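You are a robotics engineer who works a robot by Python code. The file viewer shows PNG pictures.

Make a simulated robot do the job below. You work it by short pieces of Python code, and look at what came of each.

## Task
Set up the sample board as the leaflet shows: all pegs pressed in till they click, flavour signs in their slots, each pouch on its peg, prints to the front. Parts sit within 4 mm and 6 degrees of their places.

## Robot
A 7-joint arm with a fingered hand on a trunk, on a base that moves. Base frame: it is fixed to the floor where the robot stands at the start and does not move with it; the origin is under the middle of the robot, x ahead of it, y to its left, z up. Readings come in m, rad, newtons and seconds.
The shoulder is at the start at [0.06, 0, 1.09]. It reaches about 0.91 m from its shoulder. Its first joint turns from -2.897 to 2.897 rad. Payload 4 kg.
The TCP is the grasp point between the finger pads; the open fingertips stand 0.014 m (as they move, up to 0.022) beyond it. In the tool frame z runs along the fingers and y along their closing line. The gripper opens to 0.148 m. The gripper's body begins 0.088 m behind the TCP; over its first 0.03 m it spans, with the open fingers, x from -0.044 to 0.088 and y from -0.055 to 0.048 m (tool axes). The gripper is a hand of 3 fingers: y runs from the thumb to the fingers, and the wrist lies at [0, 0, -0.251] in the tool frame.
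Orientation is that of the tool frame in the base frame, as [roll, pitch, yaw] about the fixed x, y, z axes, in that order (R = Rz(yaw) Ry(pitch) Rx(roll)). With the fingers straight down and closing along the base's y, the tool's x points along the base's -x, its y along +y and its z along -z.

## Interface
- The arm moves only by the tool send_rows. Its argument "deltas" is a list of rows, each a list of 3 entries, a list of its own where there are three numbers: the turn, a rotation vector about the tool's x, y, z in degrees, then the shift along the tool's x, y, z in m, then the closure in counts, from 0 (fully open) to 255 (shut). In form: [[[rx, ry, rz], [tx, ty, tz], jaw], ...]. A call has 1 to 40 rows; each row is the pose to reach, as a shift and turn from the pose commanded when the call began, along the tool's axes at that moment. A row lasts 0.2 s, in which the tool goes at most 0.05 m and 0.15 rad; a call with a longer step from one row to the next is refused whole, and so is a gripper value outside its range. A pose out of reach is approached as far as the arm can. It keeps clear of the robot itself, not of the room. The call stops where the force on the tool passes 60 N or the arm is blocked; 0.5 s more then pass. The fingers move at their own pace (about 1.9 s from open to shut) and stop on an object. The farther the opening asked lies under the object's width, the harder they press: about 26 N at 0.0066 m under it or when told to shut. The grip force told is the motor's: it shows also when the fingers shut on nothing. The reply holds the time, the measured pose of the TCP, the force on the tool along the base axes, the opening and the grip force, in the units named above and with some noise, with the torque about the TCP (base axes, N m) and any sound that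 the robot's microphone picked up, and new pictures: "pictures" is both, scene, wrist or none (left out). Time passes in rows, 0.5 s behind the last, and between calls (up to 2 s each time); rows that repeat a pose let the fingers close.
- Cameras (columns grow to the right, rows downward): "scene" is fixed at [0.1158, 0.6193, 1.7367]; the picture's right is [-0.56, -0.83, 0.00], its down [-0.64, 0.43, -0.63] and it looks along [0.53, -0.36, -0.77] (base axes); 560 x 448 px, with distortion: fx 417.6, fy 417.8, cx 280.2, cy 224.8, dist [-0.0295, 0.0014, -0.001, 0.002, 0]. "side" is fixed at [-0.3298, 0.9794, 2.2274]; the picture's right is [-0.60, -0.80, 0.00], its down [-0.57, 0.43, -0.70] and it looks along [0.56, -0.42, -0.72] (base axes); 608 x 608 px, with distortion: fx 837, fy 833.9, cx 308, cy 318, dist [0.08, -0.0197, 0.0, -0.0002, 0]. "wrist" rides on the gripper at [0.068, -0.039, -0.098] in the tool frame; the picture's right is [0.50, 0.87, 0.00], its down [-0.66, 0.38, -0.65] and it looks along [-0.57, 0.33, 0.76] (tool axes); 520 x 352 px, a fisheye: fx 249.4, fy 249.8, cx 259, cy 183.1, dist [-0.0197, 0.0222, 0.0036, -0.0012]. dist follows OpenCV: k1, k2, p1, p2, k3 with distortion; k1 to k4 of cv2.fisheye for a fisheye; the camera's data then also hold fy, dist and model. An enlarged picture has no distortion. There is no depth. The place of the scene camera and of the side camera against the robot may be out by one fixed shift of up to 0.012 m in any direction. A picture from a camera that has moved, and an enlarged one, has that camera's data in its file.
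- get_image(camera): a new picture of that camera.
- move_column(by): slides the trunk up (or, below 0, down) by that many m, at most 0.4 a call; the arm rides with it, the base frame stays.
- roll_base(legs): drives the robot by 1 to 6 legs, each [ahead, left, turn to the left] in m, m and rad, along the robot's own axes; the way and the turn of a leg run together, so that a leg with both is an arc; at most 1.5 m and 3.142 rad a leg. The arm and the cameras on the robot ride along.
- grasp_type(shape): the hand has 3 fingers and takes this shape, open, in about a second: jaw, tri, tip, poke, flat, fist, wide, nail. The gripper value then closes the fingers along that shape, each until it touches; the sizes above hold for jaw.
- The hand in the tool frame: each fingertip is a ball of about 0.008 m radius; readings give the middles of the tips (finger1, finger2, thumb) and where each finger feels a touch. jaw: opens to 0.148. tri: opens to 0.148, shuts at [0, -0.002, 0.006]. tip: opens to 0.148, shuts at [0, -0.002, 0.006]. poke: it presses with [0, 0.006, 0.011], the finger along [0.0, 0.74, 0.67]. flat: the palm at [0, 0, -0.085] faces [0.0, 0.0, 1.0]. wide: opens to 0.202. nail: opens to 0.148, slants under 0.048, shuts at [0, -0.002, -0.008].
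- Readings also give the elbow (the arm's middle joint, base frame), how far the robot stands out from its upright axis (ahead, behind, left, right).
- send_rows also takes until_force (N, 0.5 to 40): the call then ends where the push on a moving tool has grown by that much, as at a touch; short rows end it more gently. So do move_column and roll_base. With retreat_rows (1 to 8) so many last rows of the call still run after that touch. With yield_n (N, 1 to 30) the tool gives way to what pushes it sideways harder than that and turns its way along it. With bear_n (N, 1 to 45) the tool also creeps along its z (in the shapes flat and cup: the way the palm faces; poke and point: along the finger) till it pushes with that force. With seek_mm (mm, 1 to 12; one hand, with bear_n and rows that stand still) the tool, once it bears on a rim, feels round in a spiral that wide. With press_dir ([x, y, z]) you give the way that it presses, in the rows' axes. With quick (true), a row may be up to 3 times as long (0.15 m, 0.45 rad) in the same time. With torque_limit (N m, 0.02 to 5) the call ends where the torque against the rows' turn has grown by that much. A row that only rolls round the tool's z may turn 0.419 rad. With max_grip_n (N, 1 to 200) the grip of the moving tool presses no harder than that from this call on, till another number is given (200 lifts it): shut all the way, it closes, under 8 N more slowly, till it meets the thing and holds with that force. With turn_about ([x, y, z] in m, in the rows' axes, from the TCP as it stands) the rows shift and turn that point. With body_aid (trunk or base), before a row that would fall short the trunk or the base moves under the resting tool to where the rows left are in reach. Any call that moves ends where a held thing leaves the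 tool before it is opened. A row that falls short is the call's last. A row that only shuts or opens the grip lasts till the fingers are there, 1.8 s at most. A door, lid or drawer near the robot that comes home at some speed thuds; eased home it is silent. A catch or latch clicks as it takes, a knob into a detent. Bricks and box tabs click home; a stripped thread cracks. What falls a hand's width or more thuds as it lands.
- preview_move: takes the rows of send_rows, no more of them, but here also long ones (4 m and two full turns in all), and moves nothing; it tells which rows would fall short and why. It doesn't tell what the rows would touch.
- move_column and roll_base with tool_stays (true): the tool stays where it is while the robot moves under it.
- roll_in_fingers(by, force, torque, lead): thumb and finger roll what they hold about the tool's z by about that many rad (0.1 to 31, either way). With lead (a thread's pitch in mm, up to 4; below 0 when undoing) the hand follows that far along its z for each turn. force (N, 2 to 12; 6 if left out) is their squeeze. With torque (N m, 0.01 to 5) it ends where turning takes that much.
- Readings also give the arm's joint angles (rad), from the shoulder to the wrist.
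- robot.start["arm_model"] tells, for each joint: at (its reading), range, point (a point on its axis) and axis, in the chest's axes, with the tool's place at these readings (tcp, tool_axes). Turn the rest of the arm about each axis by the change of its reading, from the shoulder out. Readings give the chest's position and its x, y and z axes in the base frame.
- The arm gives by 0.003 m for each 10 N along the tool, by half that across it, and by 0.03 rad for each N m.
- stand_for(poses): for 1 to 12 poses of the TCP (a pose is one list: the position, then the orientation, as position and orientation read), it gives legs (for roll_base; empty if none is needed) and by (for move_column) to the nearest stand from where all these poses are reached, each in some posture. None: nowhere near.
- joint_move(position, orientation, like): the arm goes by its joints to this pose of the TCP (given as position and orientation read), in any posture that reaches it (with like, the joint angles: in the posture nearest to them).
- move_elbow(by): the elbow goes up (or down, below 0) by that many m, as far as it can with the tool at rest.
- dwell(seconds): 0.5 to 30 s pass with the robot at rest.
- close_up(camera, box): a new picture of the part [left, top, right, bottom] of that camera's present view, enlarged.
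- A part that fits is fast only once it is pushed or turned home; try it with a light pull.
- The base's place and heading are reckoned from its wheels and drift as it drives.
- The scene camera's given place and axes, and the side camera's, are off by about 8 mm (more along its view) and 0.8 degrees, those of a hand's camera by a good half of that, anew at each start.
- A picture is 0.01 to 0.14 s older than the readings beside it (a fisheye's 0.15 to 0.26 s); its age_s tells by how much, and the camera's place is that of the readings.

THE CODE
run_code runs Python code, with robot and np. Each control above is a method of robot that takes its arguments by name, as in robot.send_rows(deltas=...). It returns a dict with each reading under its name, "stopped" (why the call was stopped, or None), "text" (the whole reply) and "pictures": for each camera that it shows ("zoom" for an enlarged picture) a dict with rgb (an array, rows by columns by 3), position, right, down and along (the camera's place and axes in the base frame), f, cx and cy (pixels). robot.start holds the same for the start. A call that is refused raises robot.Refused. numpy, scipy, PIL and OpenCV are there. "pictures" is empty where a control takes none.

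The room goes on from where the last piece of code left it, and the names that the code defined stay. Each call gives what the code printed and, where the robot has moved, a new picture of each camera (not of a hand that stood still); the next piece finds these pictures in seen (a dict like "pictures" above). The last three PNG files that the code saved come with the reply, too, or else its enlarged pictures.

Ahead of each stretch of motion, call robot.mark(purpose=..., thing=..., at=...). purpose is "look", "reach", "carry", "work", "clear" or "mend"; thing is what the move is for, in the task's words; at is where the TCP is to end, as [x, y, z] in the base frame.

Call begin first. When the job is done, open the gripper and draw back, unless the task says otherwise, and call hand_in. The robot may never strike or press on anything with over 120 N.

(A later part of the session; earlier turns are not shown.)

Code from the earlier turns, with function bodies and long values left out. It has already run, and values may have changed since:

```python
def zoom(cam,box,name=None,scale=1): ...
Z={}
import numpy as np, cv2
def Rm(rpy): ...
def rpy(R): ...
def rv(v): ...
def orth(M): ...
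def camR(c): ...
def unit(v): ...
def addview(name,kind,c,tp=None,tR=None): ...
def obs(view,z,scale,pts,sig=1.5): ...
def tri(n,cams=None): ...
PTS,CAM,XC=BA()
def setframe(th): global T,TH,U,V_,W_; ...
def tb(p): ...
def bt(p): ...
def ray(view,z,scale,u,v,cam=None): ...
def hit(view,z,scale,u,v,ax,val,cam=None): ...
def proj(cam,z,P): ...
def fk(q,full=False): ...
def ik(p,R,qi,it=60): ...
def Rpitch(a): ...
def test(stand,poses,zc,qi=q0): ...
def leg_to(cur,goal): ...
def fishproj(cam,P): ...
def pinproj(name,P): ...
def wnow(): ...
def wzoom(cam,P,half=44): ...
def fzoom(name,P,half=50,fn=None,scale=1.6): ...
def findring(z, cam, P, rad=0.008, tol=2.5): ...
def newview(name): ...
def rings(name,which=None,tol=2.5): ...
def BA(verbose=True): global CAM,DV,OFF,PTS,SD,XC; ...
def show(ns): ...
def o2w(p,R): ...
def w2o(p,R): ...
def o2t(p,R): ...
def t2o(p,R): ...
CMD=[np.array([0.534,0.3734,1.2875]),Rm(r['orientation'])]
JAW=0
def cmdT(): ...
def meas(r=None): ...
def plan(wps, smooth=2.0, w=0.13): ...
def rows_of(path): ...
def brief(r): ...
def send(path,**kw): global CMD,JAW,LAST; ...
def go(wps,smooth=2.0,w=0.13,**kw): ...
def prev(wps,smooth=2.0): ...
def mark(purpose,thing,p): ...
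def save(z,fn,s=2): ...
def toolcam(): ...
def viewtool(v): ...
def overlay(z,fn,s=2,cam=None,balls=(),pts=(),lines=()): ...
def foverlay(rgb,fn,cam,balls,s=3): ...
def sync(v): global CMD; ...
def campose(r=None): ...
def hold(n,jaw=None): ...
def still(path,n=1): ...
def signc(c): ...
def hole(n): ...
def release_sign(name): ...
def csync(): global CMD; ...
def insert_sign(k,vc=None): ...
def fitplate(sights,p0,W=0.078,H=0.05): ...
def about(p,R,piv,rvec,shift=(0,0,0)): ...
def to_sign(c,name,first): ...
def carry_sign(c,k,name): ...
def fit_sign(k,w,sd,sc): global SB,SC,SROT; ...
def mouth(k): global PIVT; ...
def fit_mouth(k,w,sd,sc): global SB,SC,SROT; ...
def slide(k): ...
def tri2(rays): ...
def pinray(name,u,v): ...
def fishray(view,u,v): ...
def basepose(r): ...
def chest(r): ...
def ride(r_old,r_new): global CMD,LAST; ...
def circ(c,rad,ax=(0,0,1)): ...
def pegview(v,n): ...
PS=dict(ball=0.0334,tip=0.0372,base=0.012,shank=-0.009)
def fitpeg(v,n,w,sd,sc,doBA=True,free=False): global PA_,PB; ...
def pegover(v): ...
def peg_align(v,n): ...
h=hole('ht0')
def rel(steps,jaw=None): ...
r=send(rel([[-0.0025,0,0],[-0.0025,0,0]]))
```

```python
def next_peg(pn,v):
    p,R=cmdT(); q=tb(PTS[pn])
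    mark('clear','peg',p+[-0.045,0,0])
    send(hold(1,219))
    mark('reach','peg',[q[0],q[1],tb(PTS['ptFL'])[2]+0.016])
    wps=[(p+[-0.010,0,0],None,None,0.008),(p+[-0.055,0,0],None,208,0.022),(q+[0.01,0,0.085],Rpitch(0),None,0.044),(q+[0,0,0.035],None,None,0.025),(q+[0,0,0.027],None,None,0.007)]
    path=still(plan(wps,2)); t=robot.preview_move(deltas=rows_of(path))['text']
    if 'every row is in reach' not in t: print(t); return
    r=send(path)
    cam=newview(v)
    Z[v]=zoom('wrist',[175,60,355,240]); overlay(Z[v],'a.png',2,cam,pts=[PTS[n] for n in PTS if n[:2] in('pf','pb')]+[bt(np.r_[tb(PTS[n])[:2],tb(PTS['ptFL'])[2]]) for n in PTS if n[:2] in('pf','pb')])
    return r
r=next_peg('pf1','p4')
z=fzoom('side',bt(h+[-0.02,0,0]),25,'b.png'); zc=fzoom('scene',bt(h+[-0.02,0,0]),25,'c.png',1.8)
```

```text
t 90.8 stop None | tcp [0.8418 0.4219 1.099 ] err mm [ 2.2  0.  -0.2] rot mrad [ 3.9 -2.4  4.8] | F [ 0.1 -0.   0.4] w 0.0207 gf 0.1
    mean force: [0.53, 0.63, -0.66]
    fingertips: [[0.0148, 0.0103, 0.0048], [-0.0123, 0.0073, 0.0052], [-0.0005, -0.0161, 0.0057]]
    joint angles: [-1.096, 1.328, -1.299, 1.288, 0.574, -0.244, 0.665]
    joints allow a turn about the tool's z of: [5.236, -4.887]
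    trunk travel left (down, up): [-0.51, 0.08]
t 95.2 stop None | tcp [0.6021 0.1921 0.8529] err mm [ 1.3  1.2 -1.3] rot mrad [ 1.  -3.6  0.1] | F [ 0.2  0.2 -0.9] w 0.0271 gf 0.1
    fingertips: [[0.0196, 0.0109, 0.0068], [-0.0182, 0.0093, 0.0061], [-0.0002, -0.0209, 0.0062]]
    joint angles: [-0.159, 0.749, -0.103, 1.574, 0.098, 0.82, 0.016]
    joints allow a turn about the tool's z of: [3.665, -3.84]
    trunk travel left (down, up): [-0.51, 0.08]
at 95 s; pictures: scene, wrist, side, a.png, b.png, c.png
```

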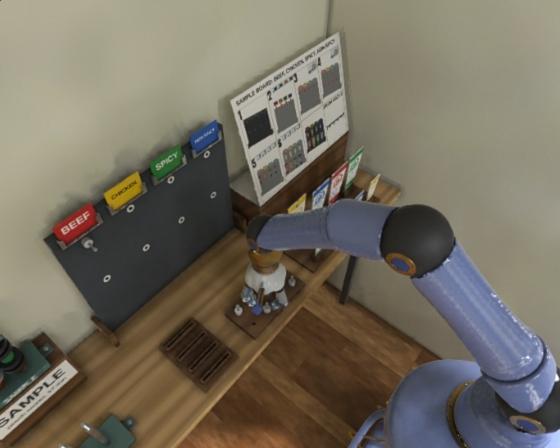

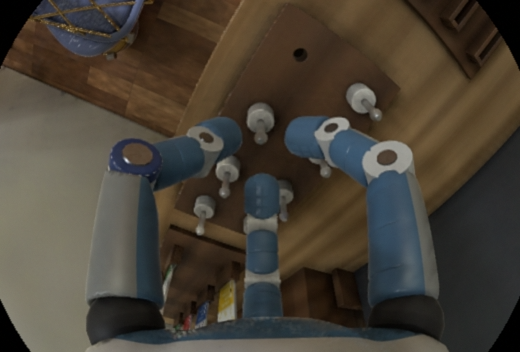

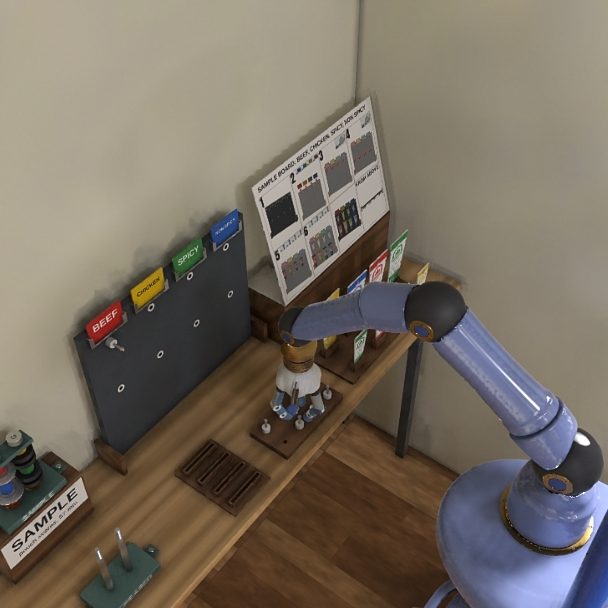

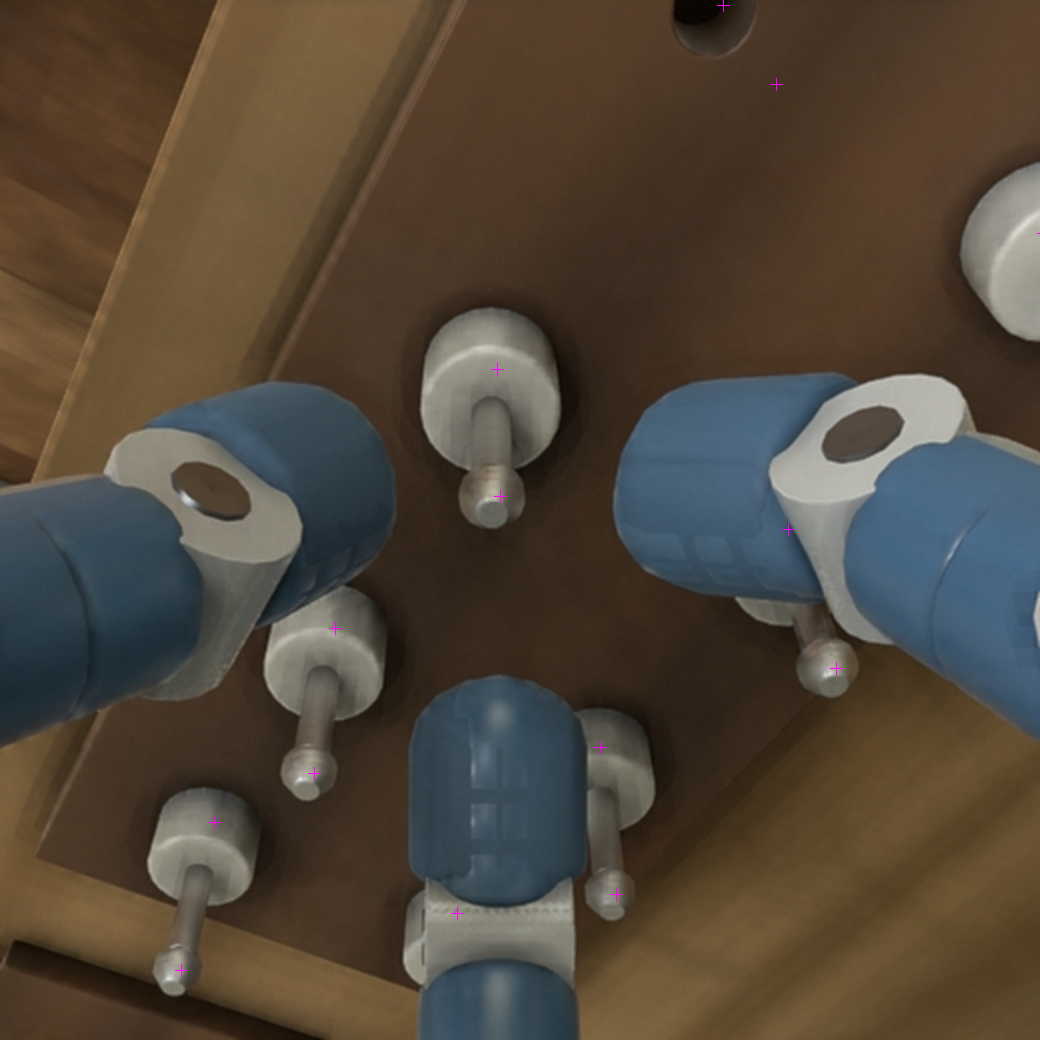

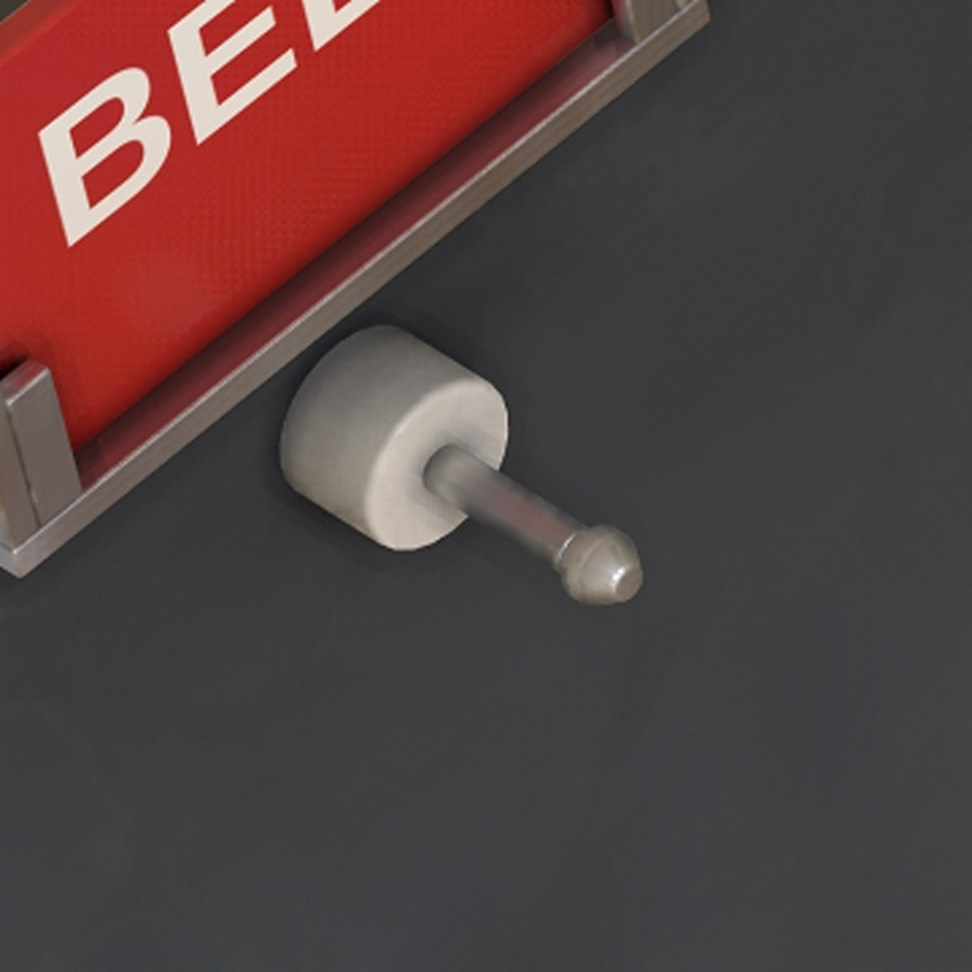

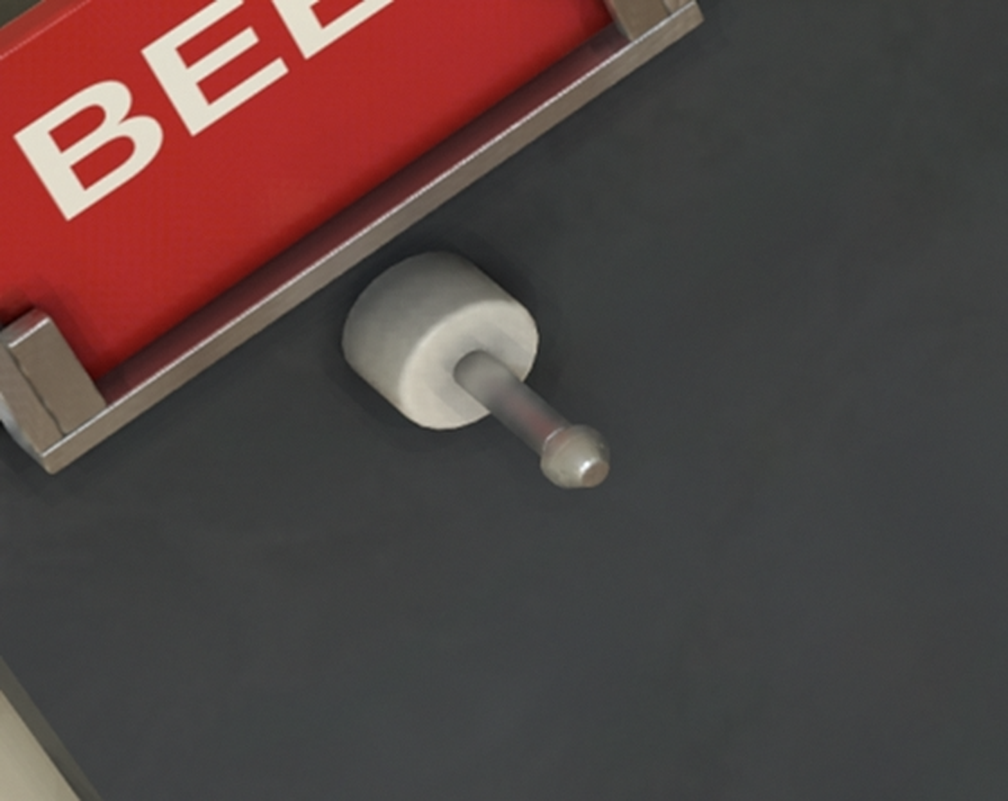

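```python
obs('side',z,1.6,dict(kt0=(601,564)),2); obs('scene',zc,1.8,dict(kt0=(575,456)),2)
def take_peg(v,pn,pts,hn,v2):
    obs(v,Z[v],2,pts,2); BA(False); sync(v)
    q=tb(PTS[pn]); zt=tb(PTS['ptFL'])[2]; p1,_=viewtool('p1'); dz=p1[2]-zt
    G=np.array([q[0],q[1],zt+dz]); print('grasp height',dz,'from',cmdT()[0]-G)
    mark('reach','peg',G)
    r=send(plan([(G+[0,0,0.028],Rpitch(0),208,0.008),(G+[0,0,0.004],None,None,0.009),(G,None,None,0.003)],1))
    if abs(r['ft_force'][2])>5: print('touching'); return r
    r=send(hold(2,255),max_grip_n=25)
    if not 0.012<r['grip_width']<0.020: print('GRIP?'); return r
    h=hole(hn); H=h+[-0.036,0,-0.001]
    mark('carry','peg',h+[-0.015,0,0])
    wps=[(G+[0,0,0.012],None,None,0.006),(G+[0,0,0.035],None,None,0.015),(G+[0.01,0,0.065],None,None,0.03),(H+[-0.04,0,0],Rpitch(90),None,0.044),(H+[-0.007,0,0],None,None,0.02),(H,None,None,0.006)]
    path=still(plan(wps,2)); t=robot.preview_move(deltas=rows_of(path))['text']
    if 'every row is in reach' not in t: print(t); return r
    r=send(path); pegview(v2,hn); return r
r=take_peg('p4','pf1',dict(pf1=(492,496),pf2=(309,771),pf3=(177,968),pb1=(827,666),pb2=(610,893),ptFR=(38,855)),'ht1','q3')
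print('first knob',(tb(PTS['kt0'])-hole('ht0'))*1000)
```

```text
sync [ 0.4  0.6 -1.8] [ 1.6 -1.9 -0.1]
grasp height 0.015545235242865774 from [0.0005 0.0005 0.043 ]
t 96.8 stop None | tcp [0.6029 0.1924 0.8108] err mm [2.  1.  1.4] rot mrad [ 2.  -3.6  0.1] | F [-0.3 -0.   1.3] w 0.0267 gf 0.0
    fingertips: [[0.0196, 0.0109, 0.0068], [-0.0182, 0.0093, 0.0061], [-0.0002, -0.0209, 0.0062]]
    touch: [[0.0177, 0.0095, 0.0151], -, [-0.0008, -0.0235, 0.0146]]
    joint angles: [-0.154, 0.827, -0.094, 1.58, 0.105, 0.737, 0.01]
    joints allow a turn about the tool's z of: [3.665, -3.84]
    trunk travel left (down, up): [-0.51, 0.08]
t 97.7 stop None | tcp [0.6028 0.1925 0.8111] err mm [1.9 1.1 1.7] rot mrad [ 2.  -3.6  0.1] | F [-1.3  1.   1.4] w 0.0122 gf 24.9
    mean force: [-0.43, 0.34, 1.88]
    fingertips: [[0.013, 0.0076, 0.0061], [-0.0128, 0.0073, 0.0061], [0.0005, -0.0147, 0.006]]
    touch: [[0.0076, 0.0036, 0.0064], [-0.0082, 0.005, 0.0055], [-0.0001, -0.011, 0.0093]]
    joint angles: [-0.154, 0.827, -0.094, 1.58, 0.105, 0.735, 0.01]
    joints allow a turn about the tool's z of: [3.665, -3.84]
    trunk travel left (down, up): [-0.51, 0.08]
t 102.4 stop None | tcp [0.8202 0.3142 1.0994] err mm [-0.1 -1.3  0.5] rot mrad [ 3.   3.2 -0.9] | F [-0.3 -0.  -0.9] w 0.0143 gf 24.9
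    fingertips: [[0.0102, 0.0061, 0.0046], [-0.012, 0.0066, 0.0052], [-0.0006, -0.0134, 0.0041]]
    touch: [[0.0071, 0.0042, 0.0053], [-0.0079, 0.005, 0.0051], [-0.0006, -0.0084, 0.0049]]
    joint angles: [-0.887, 0.927, -0.838, 1.599, 0.414, -0.618, 0.318]
    joints allow a turn about the tool's z of: [5.236, -5.585]
    trunk travel left (down, up): [-0.51, 0.08]
[('ht2', array([-2.5, -9.3]), 1.12), ('ht3', array([ 1.4, -7. ]), 1.03), ('hb1', array([ 0.7, -1.2]), 1.11), ('hb2', array([ 1.3, -4.2]), 1.12), ('hb3', array([ 1. , -4.1]), 1.13)]
[-0.0343 -0.0003 -0.0011]
first knob [-33.3372   0.0392   0.6936]
at 102 s; pictures: scene, wrist, side, a.png, b.png, c.png
```

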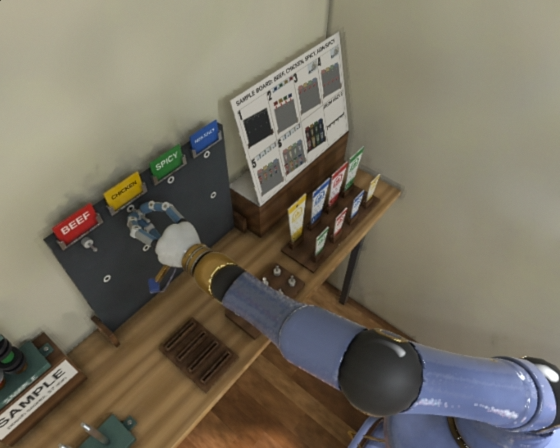

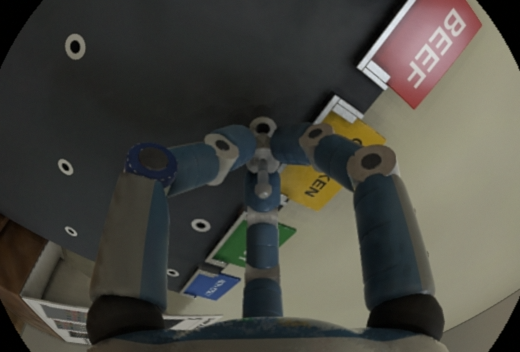

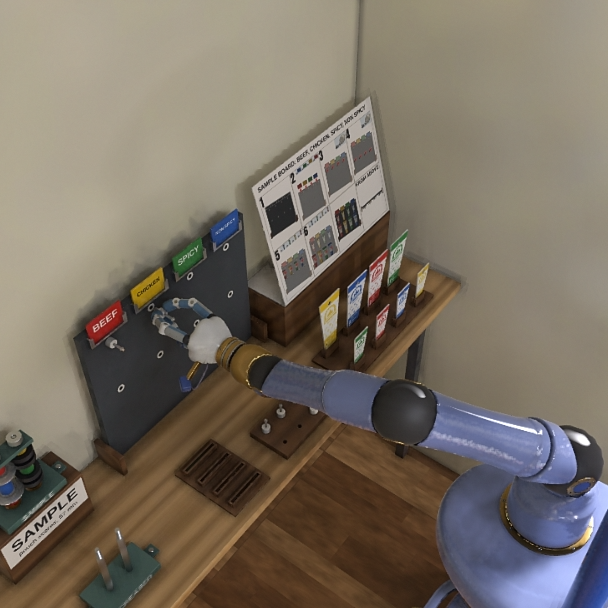

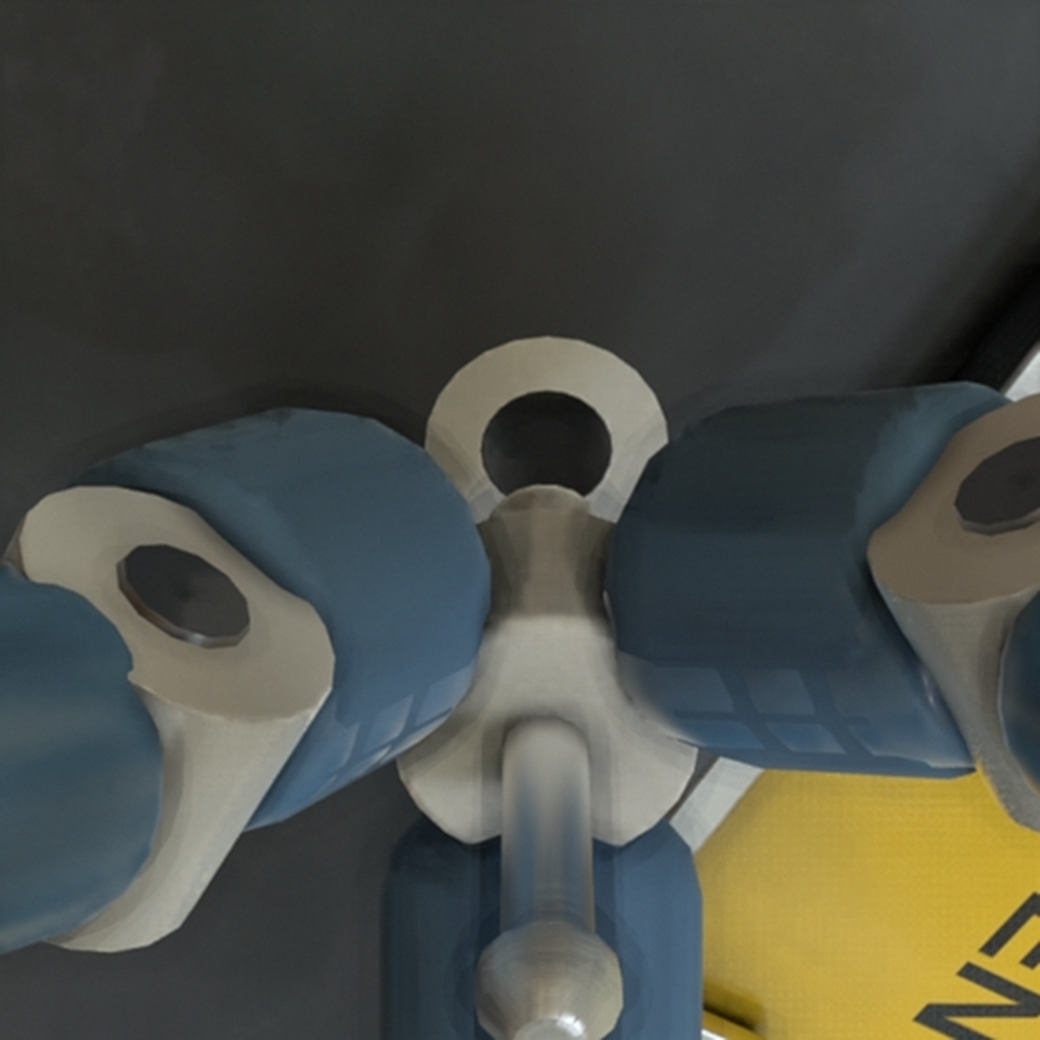

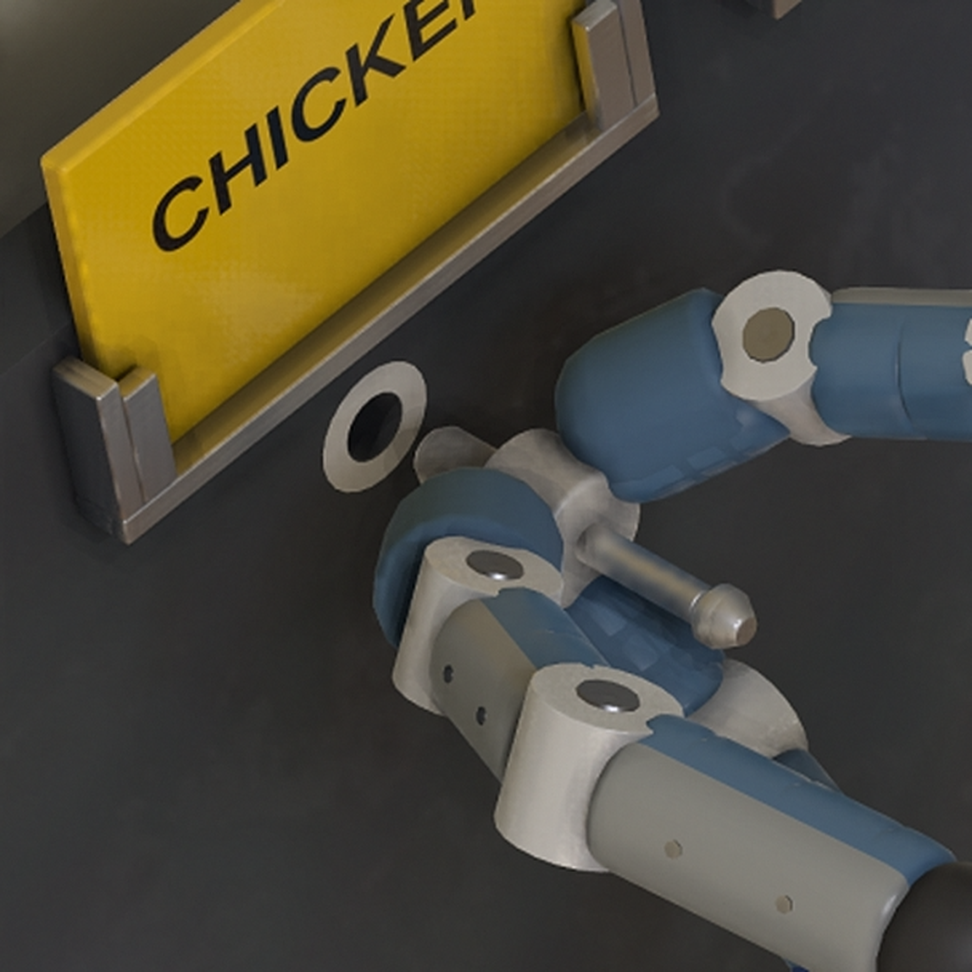

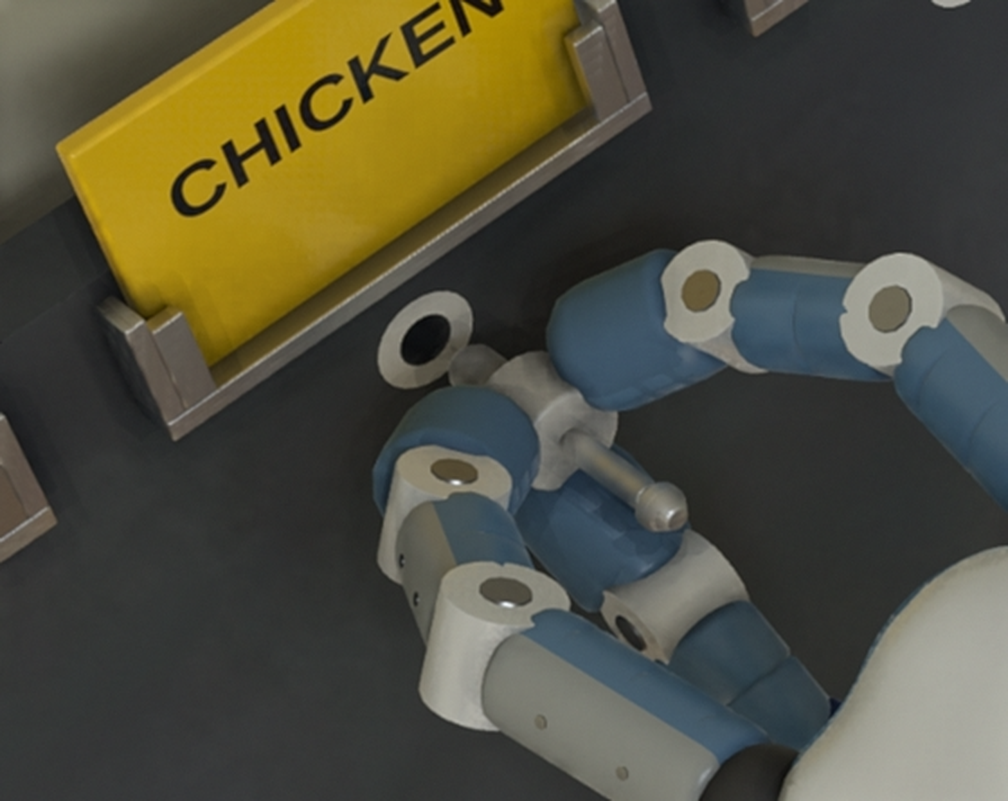

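```python
PS['shank']=-0.0103; PS['tip']=0.037
def pegview(v,n):
    cam=newview(v); rings(v)
    Z[v]=zoom('wrist',[205,95,315,205]); save(Z[v],'a.png')
    Z[v+'side']=fzoom('side',bt(hole(n)+[-0.02,0,0]),30,'b.png')
    Z[v+'scene']=fzoom('scene',bt(hole(n)+[-0.02,0,0]),30,'c.png',1.8)
    print(campose()[0]-hole(n))
def press_peg(v,n):
    h=hole(n)
    if np.abs((PB-h)[1:]).max()>0.004 or np.abs(PA_[1:]).max()>0.1: print('odd fit'); return
    at=peg_align(v,n); mark('work','peg',at(0)[0])
    r=send(plan([(*at(0.015),None,0.003),(*at(0.0055),None,0.004)],1,w=0.025),until_force=8)
    if r['stopped']: pegview(v+'x',n); return r
    r=send(plan([(*at(-0.006),None,0.002)],0),until_force=25)
    if 'heard' not in r: print('NO SNAP'); pegview(v+'x',n); return r
    f=-(T.T@np.array(r['ft_force']))[0]; d=(f+4)*0.00042
    r=send(rel([[-d/2,0,0],[-d,0,0],[-d,0,0]])); print('tcp',campose()[0]-h)
    fzoom('side',bt(h+[-0.02,0,0]),30,'b.png')
    return r
fitpeg('q3','ht1',dict(hole=(546.5,448),ball=(549,991),base=(546,755)),dict(ball=(724,616),tip=(745,630),shank=(447,456)),dict(ball=(661,506),tip=(676,519),shank=(475,368)))
r=press_peg('q3','ht1')
```

```text
res [0.06 0.32 0.06 0.18 0.09 0.11 0.09 0.13] 
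collar bottom [-21.1632  -1.3161   0.5092] shank tip [-11.1633  -1.2743   0.5104] tilt deg v,w [-0.2399 -0.0069] | in tool [-1.1019  1.0608 14.731 ] [-0.1354 -0.1538] | tcp [-35.8989  -0.2366  -0.5089]
sync [ 0.4 -0.2  0.4] [4.3 2.6 1.8]
t 104.0 stop None | tcp [0.8359 0.318  1.0999] err mm [-0.3  1.1  1.1] rot mrad [-1.3  1.5  3.5] | F [-3.3 -0.3  0. ] w 0.0143 gf 24.8
    fingertips: [[0.0108, 0.0071, 0.0056], [-0.0132, 0.0072, 0.0052], [-0.0006, -0.0134, 0.0041]]
    touch: [[0.0068, 0.005, 0.005], [-0.0097, 0.0048, 0.0044], [-0.0012, -0.0078, 0.005]]
    joint angles: [-0.855, 0.958, -0.831, 1.529, 0.424, -0.583, 0.314]
    joints allow a turn about the tool's z of: [5.236, -5.76]
    trunk travel left (down, up): [-0.51, 0.08]
t 105.5 stop None | tcp [0.8435 0.3177 1.0996] err mm [-4.2  0.8  0.8] rot mrad [-1.3  1.5  3.5] | F [-13.1  -2.   -1. ] w 0.0149 gf 25.4
    fingertips: [[0.0108, 0.0071, 0.0056], [-0.0132, 0.0072, 0.0052], [-0.0006, -0.0134, 0.0041]]
    touch: [[0.0062, 0.0052, 0.0049], [-0.0077, 0.0048, 0.0055], [-0.0015, -0.0092, 0.0068]]
    joint angles: [-0.836, 0.976, -0.826, 1.489, 0.428, -0.564, 0.311]
    joints allow a turn about the tool's z of: [5.236, -5.76]
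    trunk travel left (down, up): [-0.51, 0.08]
    heard: snap
t 106.2 stop None | tcp [0.8423 0.3175 1.0996] err mm [1.8 0.6 0.8] rot mrad [0.7 0.5 0.5] | F [ 1.3 -0.6  1.3] w 0.0148 gf 25.0
    fingertips: [[0.0108, 0.0071, 0.0056], [-0.0132, 0.0072, 0.0052], [-0.0006, -0.0134, 0.0041]]
    touch: [[0.0073, 0.005, 0.0048], [-0.0096, 0.0056, 0.0044], [-0.0004, -0.0087, 0.0058]]
    joint angles: [-0.841, 0.969, -0.826, 1.501, 0.428, -0.572, 0.311]
    joints allow a turn about the tool's z of: [5.236, -5.76]
    trunk travel left (down, up): [-0.51, 0.08]
tcp [-0.0136  0.0012 -0.0008]
at 106 s; pictures: scene, wrist, side, b.png
```

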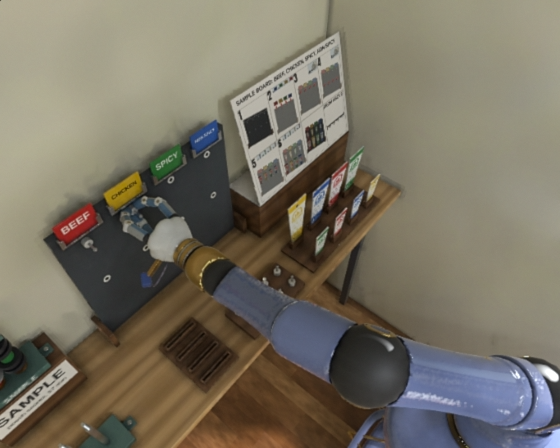

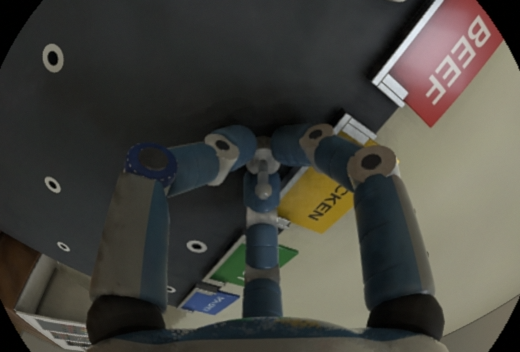

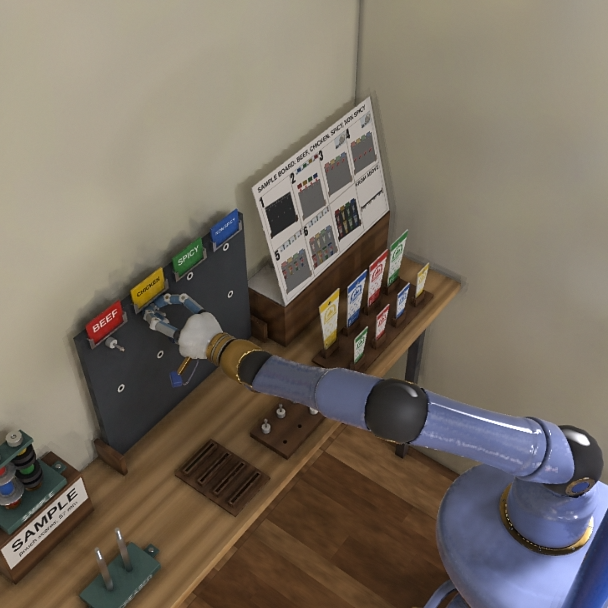

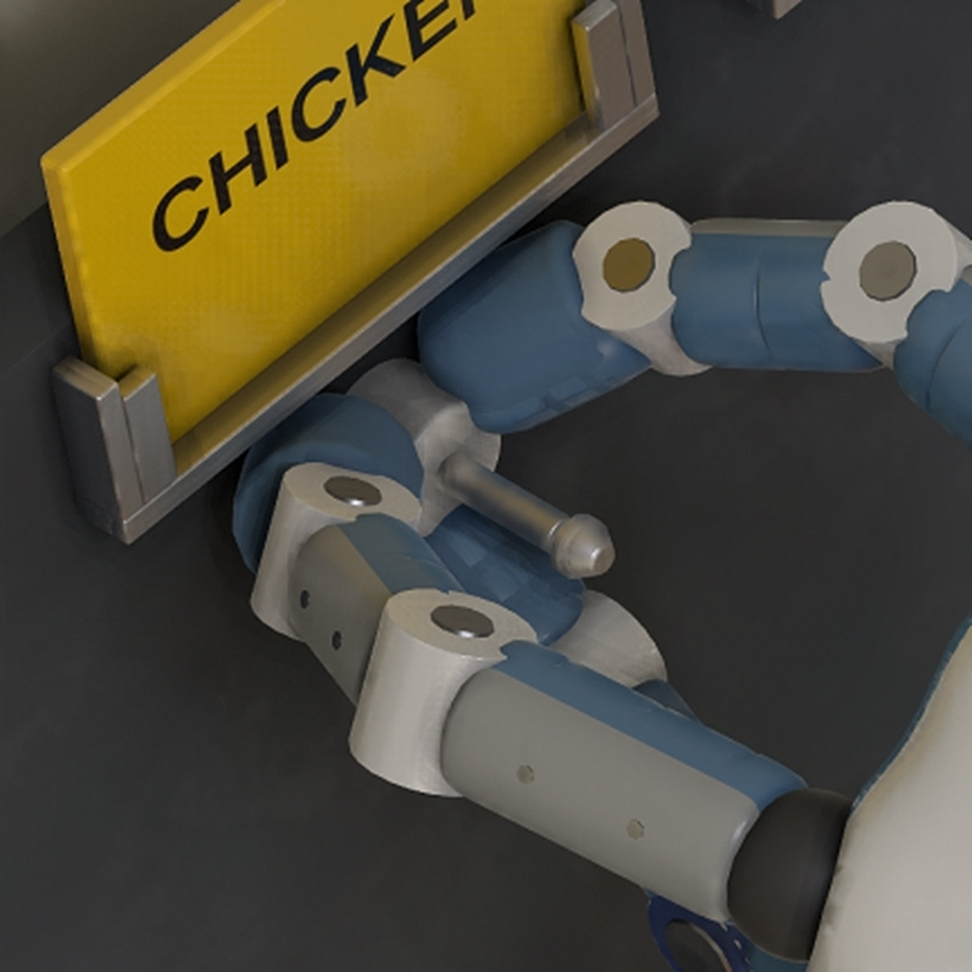

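```python
import inspect
def press_peg(v,n):
    h=hole(n)
    if np.abs((PB-h)[1:]).max()>0.004 or np.abs(PA_[1:]).max()>0.1: print('odd fit'); return
    at=peg_align(v,n); mark('work','peg',at(0)[0])
    r=send(plan([(*at(0.015),None,0.003),(*at(0.006),None,0.004)],1,w=0.025),until_force=8)
    if r['stopped']: pegview(v+'x',n); return r
    r=send(plan([(*at(-0.0065),None,0.002)],0),until_force=25)
    if 'heard' not in r: print('NO SNAP'); pegview(v+'x',n); return r
    f=-(T.T@np.array(r['ft_force']))[0]; d=(f+6)*0.00043
    r=send(rel([[-d/2,0,0],[-d,0,0],[-d,0,0]])); print('tcp',campose()[0]-h)
    fzoom('side',bt(h+[-0.02,0,0]),30,'b.png')
    return r
def knobview(n):
    h=hole(n); Z['k'+n+'side']=fzoom('side',bt(h+[-0.02,0,0]),25); Z['k'+n+'scene']=fzoom('scene',bt(h+[-0.02,0,0]),25)
    for c,s,fn in (('side',1.6,'b.png'),('scene',1.8,'c.png')):
        overlay(Z['k'+n+c],fn,s,CAM[c],balls=[(bt(h+[-0.0334,0,0]),.0038)],lines=[circ(h,.009,[1,0,0])])
r=next_peg('pf2','p5'); knobview('ht1')
```

```text
t 107.2 stop None | tcp [0.8405 0.3175 1.0992] err mm [-0.1  0.6  0.4] rot mrad [0.7 0.5 2.5] | F [ 0.   0.7 -0.8] w 0.0216 gf 0.1
    mean force: [0.61, -0.58, 1.06]
    fingertips: [[0.0145, 0.0082, 0.0045], [-0.0156, 0.0095, 0.0053], [-0.0003, -0.0162, 0.0043]]
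    touch: [-, [-0.009, 0.0044, 0.0052], -]
    joint angles: [-0.843, 0.969, -0.826, 1.503, 0.426, -0.574, 0.311]
    joints allow a turn about the tool's z of: [5.236, -5.76]
    trunk travel left (down, up): [-0.51, 0.08]
t 111.7 stop None | tcp [0.6013 0.1413 0.8536] err mm [ 0.2 -0.  -0.7] rot mrad [-4.  -5.6 -5.9] | F [ 0.1 -0.8 -0.2] w 0.0288 gf 0.0
    fingertips: [[0.019, 0.0107, 0.0062], [-0.0186, 0.0101, 0.0055], [-0.0003, -0.0223, 0.0061]]
    joint angles: [0.002, 0.737, -0.009, 1.587, 0.003, 0.813, -0.009]
    joints allow a turn about the tool's z of: [3.665, -3.665]
    trunk travel left (down, up): [-0.51, 0.08]
at 112 s; pictures: scene, wrist, side, a.png, b.png, c.png
```

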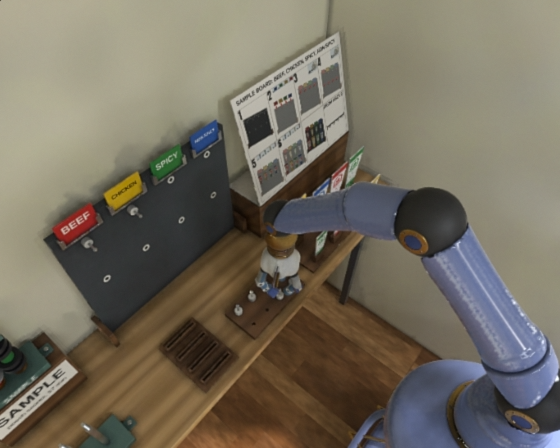

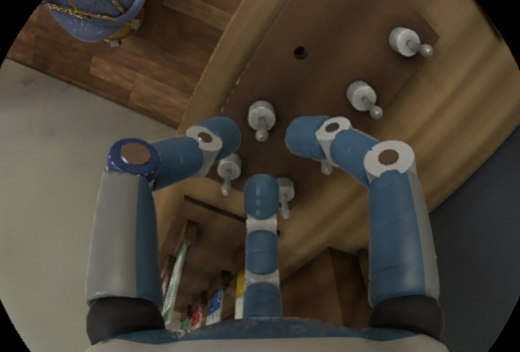

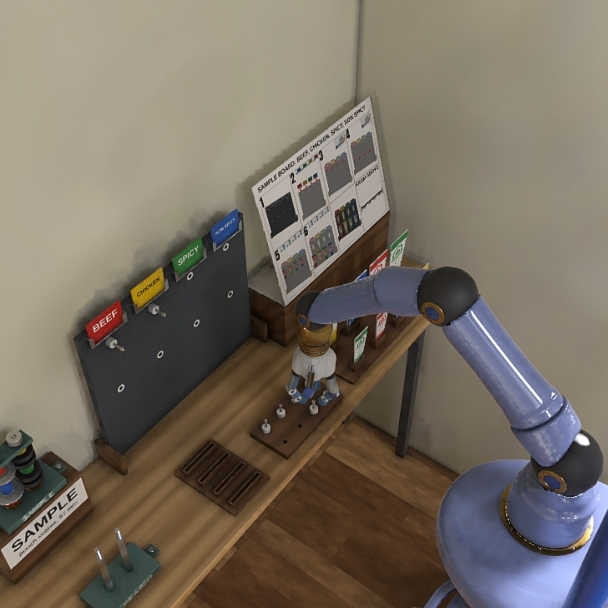

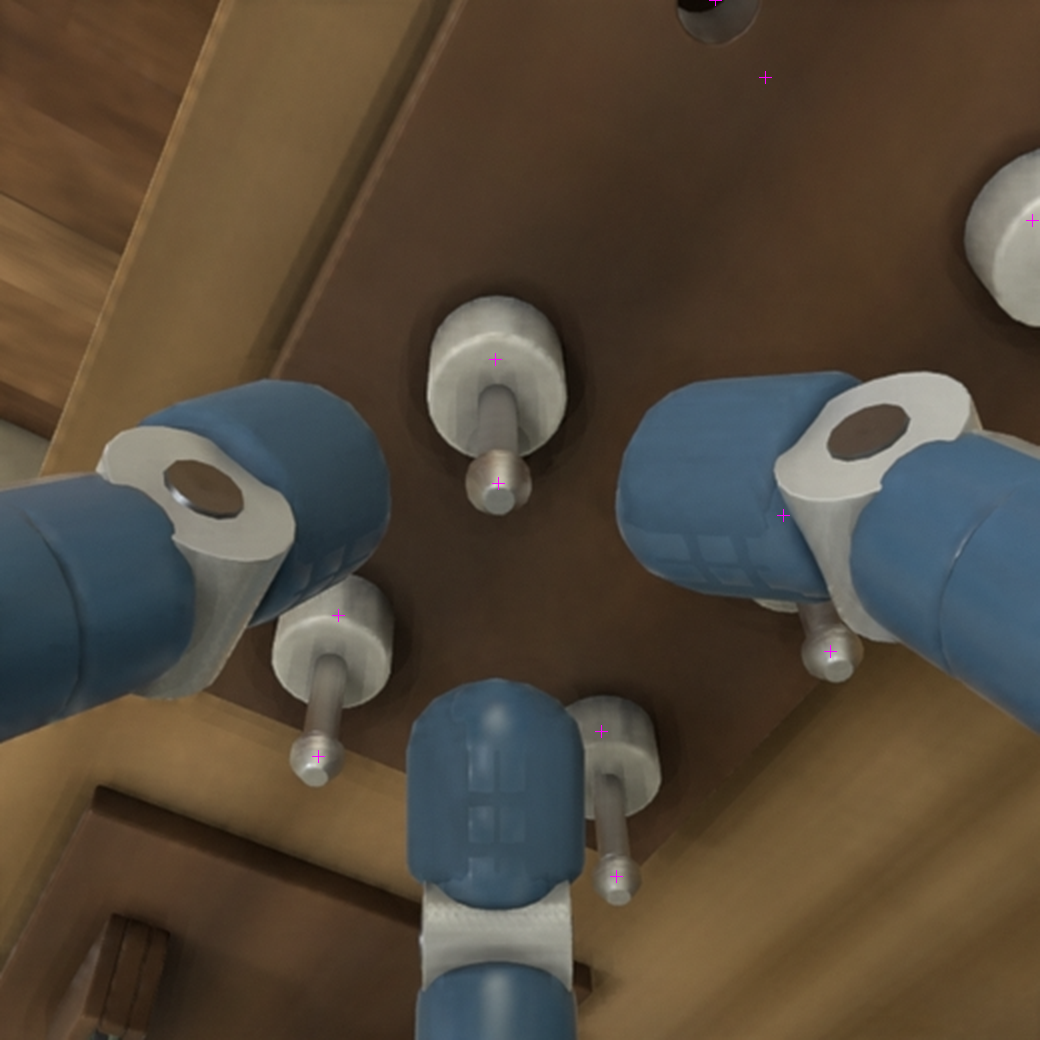

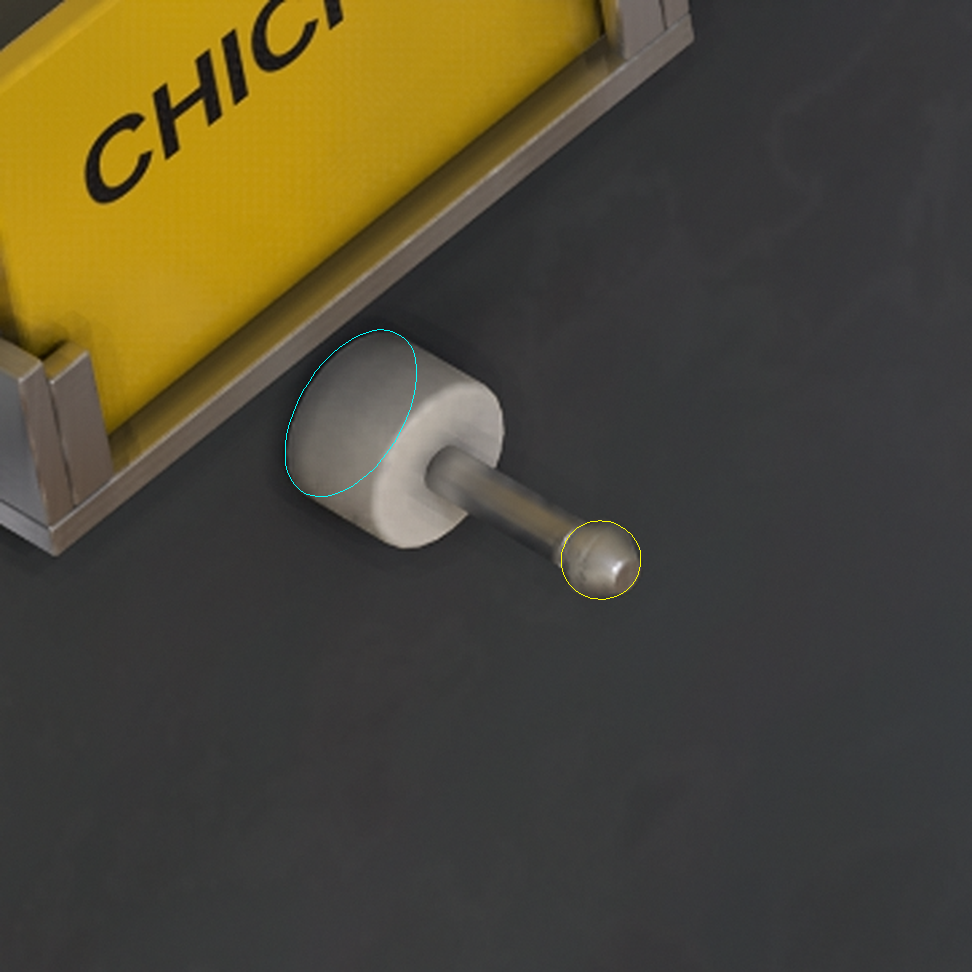

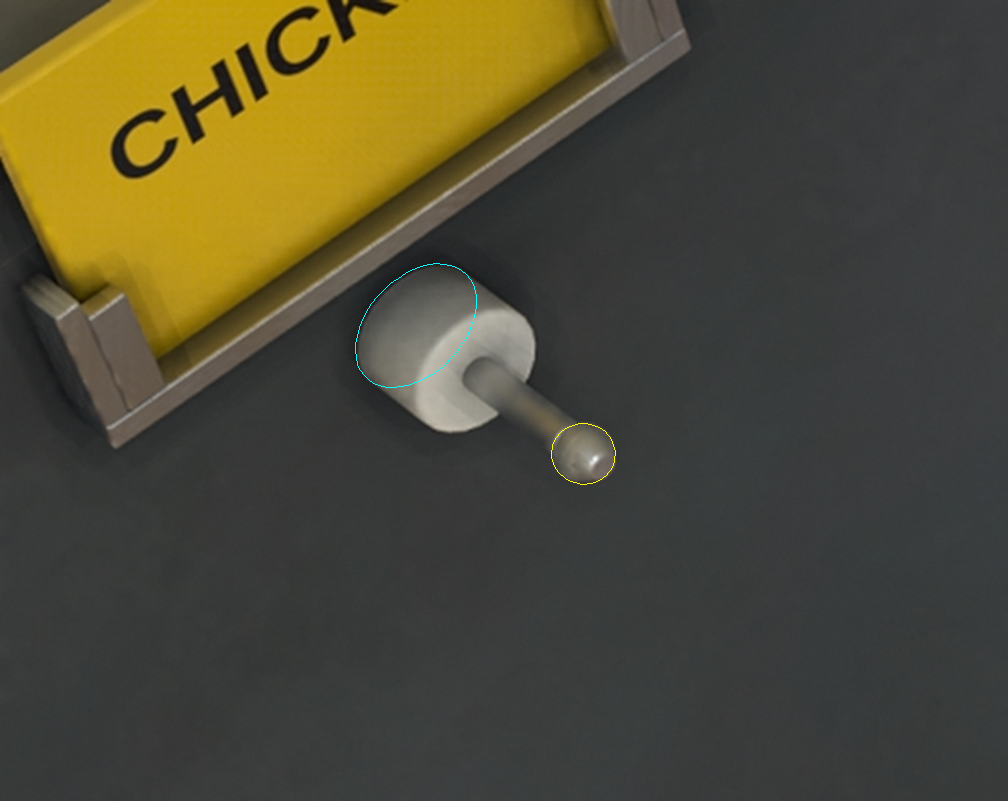

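```python
r=take_peg('p5','pf2',dict(pf2=(499,482),pf3=(317,758),pb2=(833,652),pb3=(617,878)),'ht2','q4')
```

```text
sync [-0.1  0.   0.3] [-2.7 -3.3 -6.1]
grasp height 0.015550569756163313 from [-0.0001 -0.0001  0.045 ]
t 113.8 stop None | tcp [0.6009 0.1412 0.8102] err mm [-0.  -0.1  0.7] rot mrad [ 1.  -0.4  3.2] | F [-0.3  0.6  2.5] w 0.0289 gf 0.0
    fingertips: [[0.019, 0.0107, 0.0062], [-0.0186, 0.0101, 0.0055], [-0.0003, -0.0223, 0.0061]]
    touch: [[0.0187, 0.0098, 0.0149], [-0.0165, 0.0113, 0.0143], [-0.0007, -0.0242, 0.0151]]
    joint angles: [0.01, 0.824, -0.002, 1.583, 0.005, 0.735, -0.021]
    joints allow a turn about the tool's z of: [3.665, -3.665]
    trunk travel left (down, up): [-0.51, 0.08]
t 114.7 stop None | tcp [0.602  0.1418 0.8115] err mm [1.1 0.5 2. ] rot mrad [ 3.  -0.4  3.2] | F [-0.1  0.5  3.9] w 0.0124 gf 17.8
    mean force: [-0.22, -0.14, 3.99]
    fingertips: [[0.0125, 0.0084, 0.0065], [-0.0127, 0.0075, 0.0067], [-0.0001, -0.0157, 0.0065]]
    touch: [[0.0101, 0.0066, 0.0111], [-0.009, 0.0046, 0.0088], [-0.0002, -0.01, 0.0086]]
    joint angles: [0.01, 0.822, -0.002, 1.583, 0.005, 0.737, -0.023]
    joints allow a turn about the tool's z of: [3.665, -3.665]
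    trunk travel left (down, up): [-0.51, 0.08]
t 119.5 stop None | tcp [0.822  0.2096 1.0983] err mm [ 1.7  2.2 -0.5] rot mrad [5.  5.2 7.2] | F [-0.1 -0.3 -0.7] w 0.0161 gf 25.1
    fingertips: [[0.0123, 0.0068, 0.0043], [-0.0109, 0.0056, 0.0043], [-0.0006, -0.0134, 0.0041]]
    touch: [[0.0086, 0.0048, 0.0057], [-0.0069, 0.0044, 0.0039], [0.0007, -0.0087, 0.0047]]
    joint angles: [-0.297, 0.698, -0.236, 1.707, 0.143, -0.805, 0.056]
    joints allow a turn about the tool's z of: [5.236, -5.411]
    trunk travel left (down, up): [-0.51, 0.08]
[('ht3', array([ 3.1, -3.9]), 1.13), ('hb2', array([ 1.5, -1.6]), 1.14), ('hb3', array([ 2.1, -1.9]), 1.13)]
[-0.0338  0.0011 -0.0006]
at 120 s; pictures: scene, wrist, side, a.png, b.png, c.png
```

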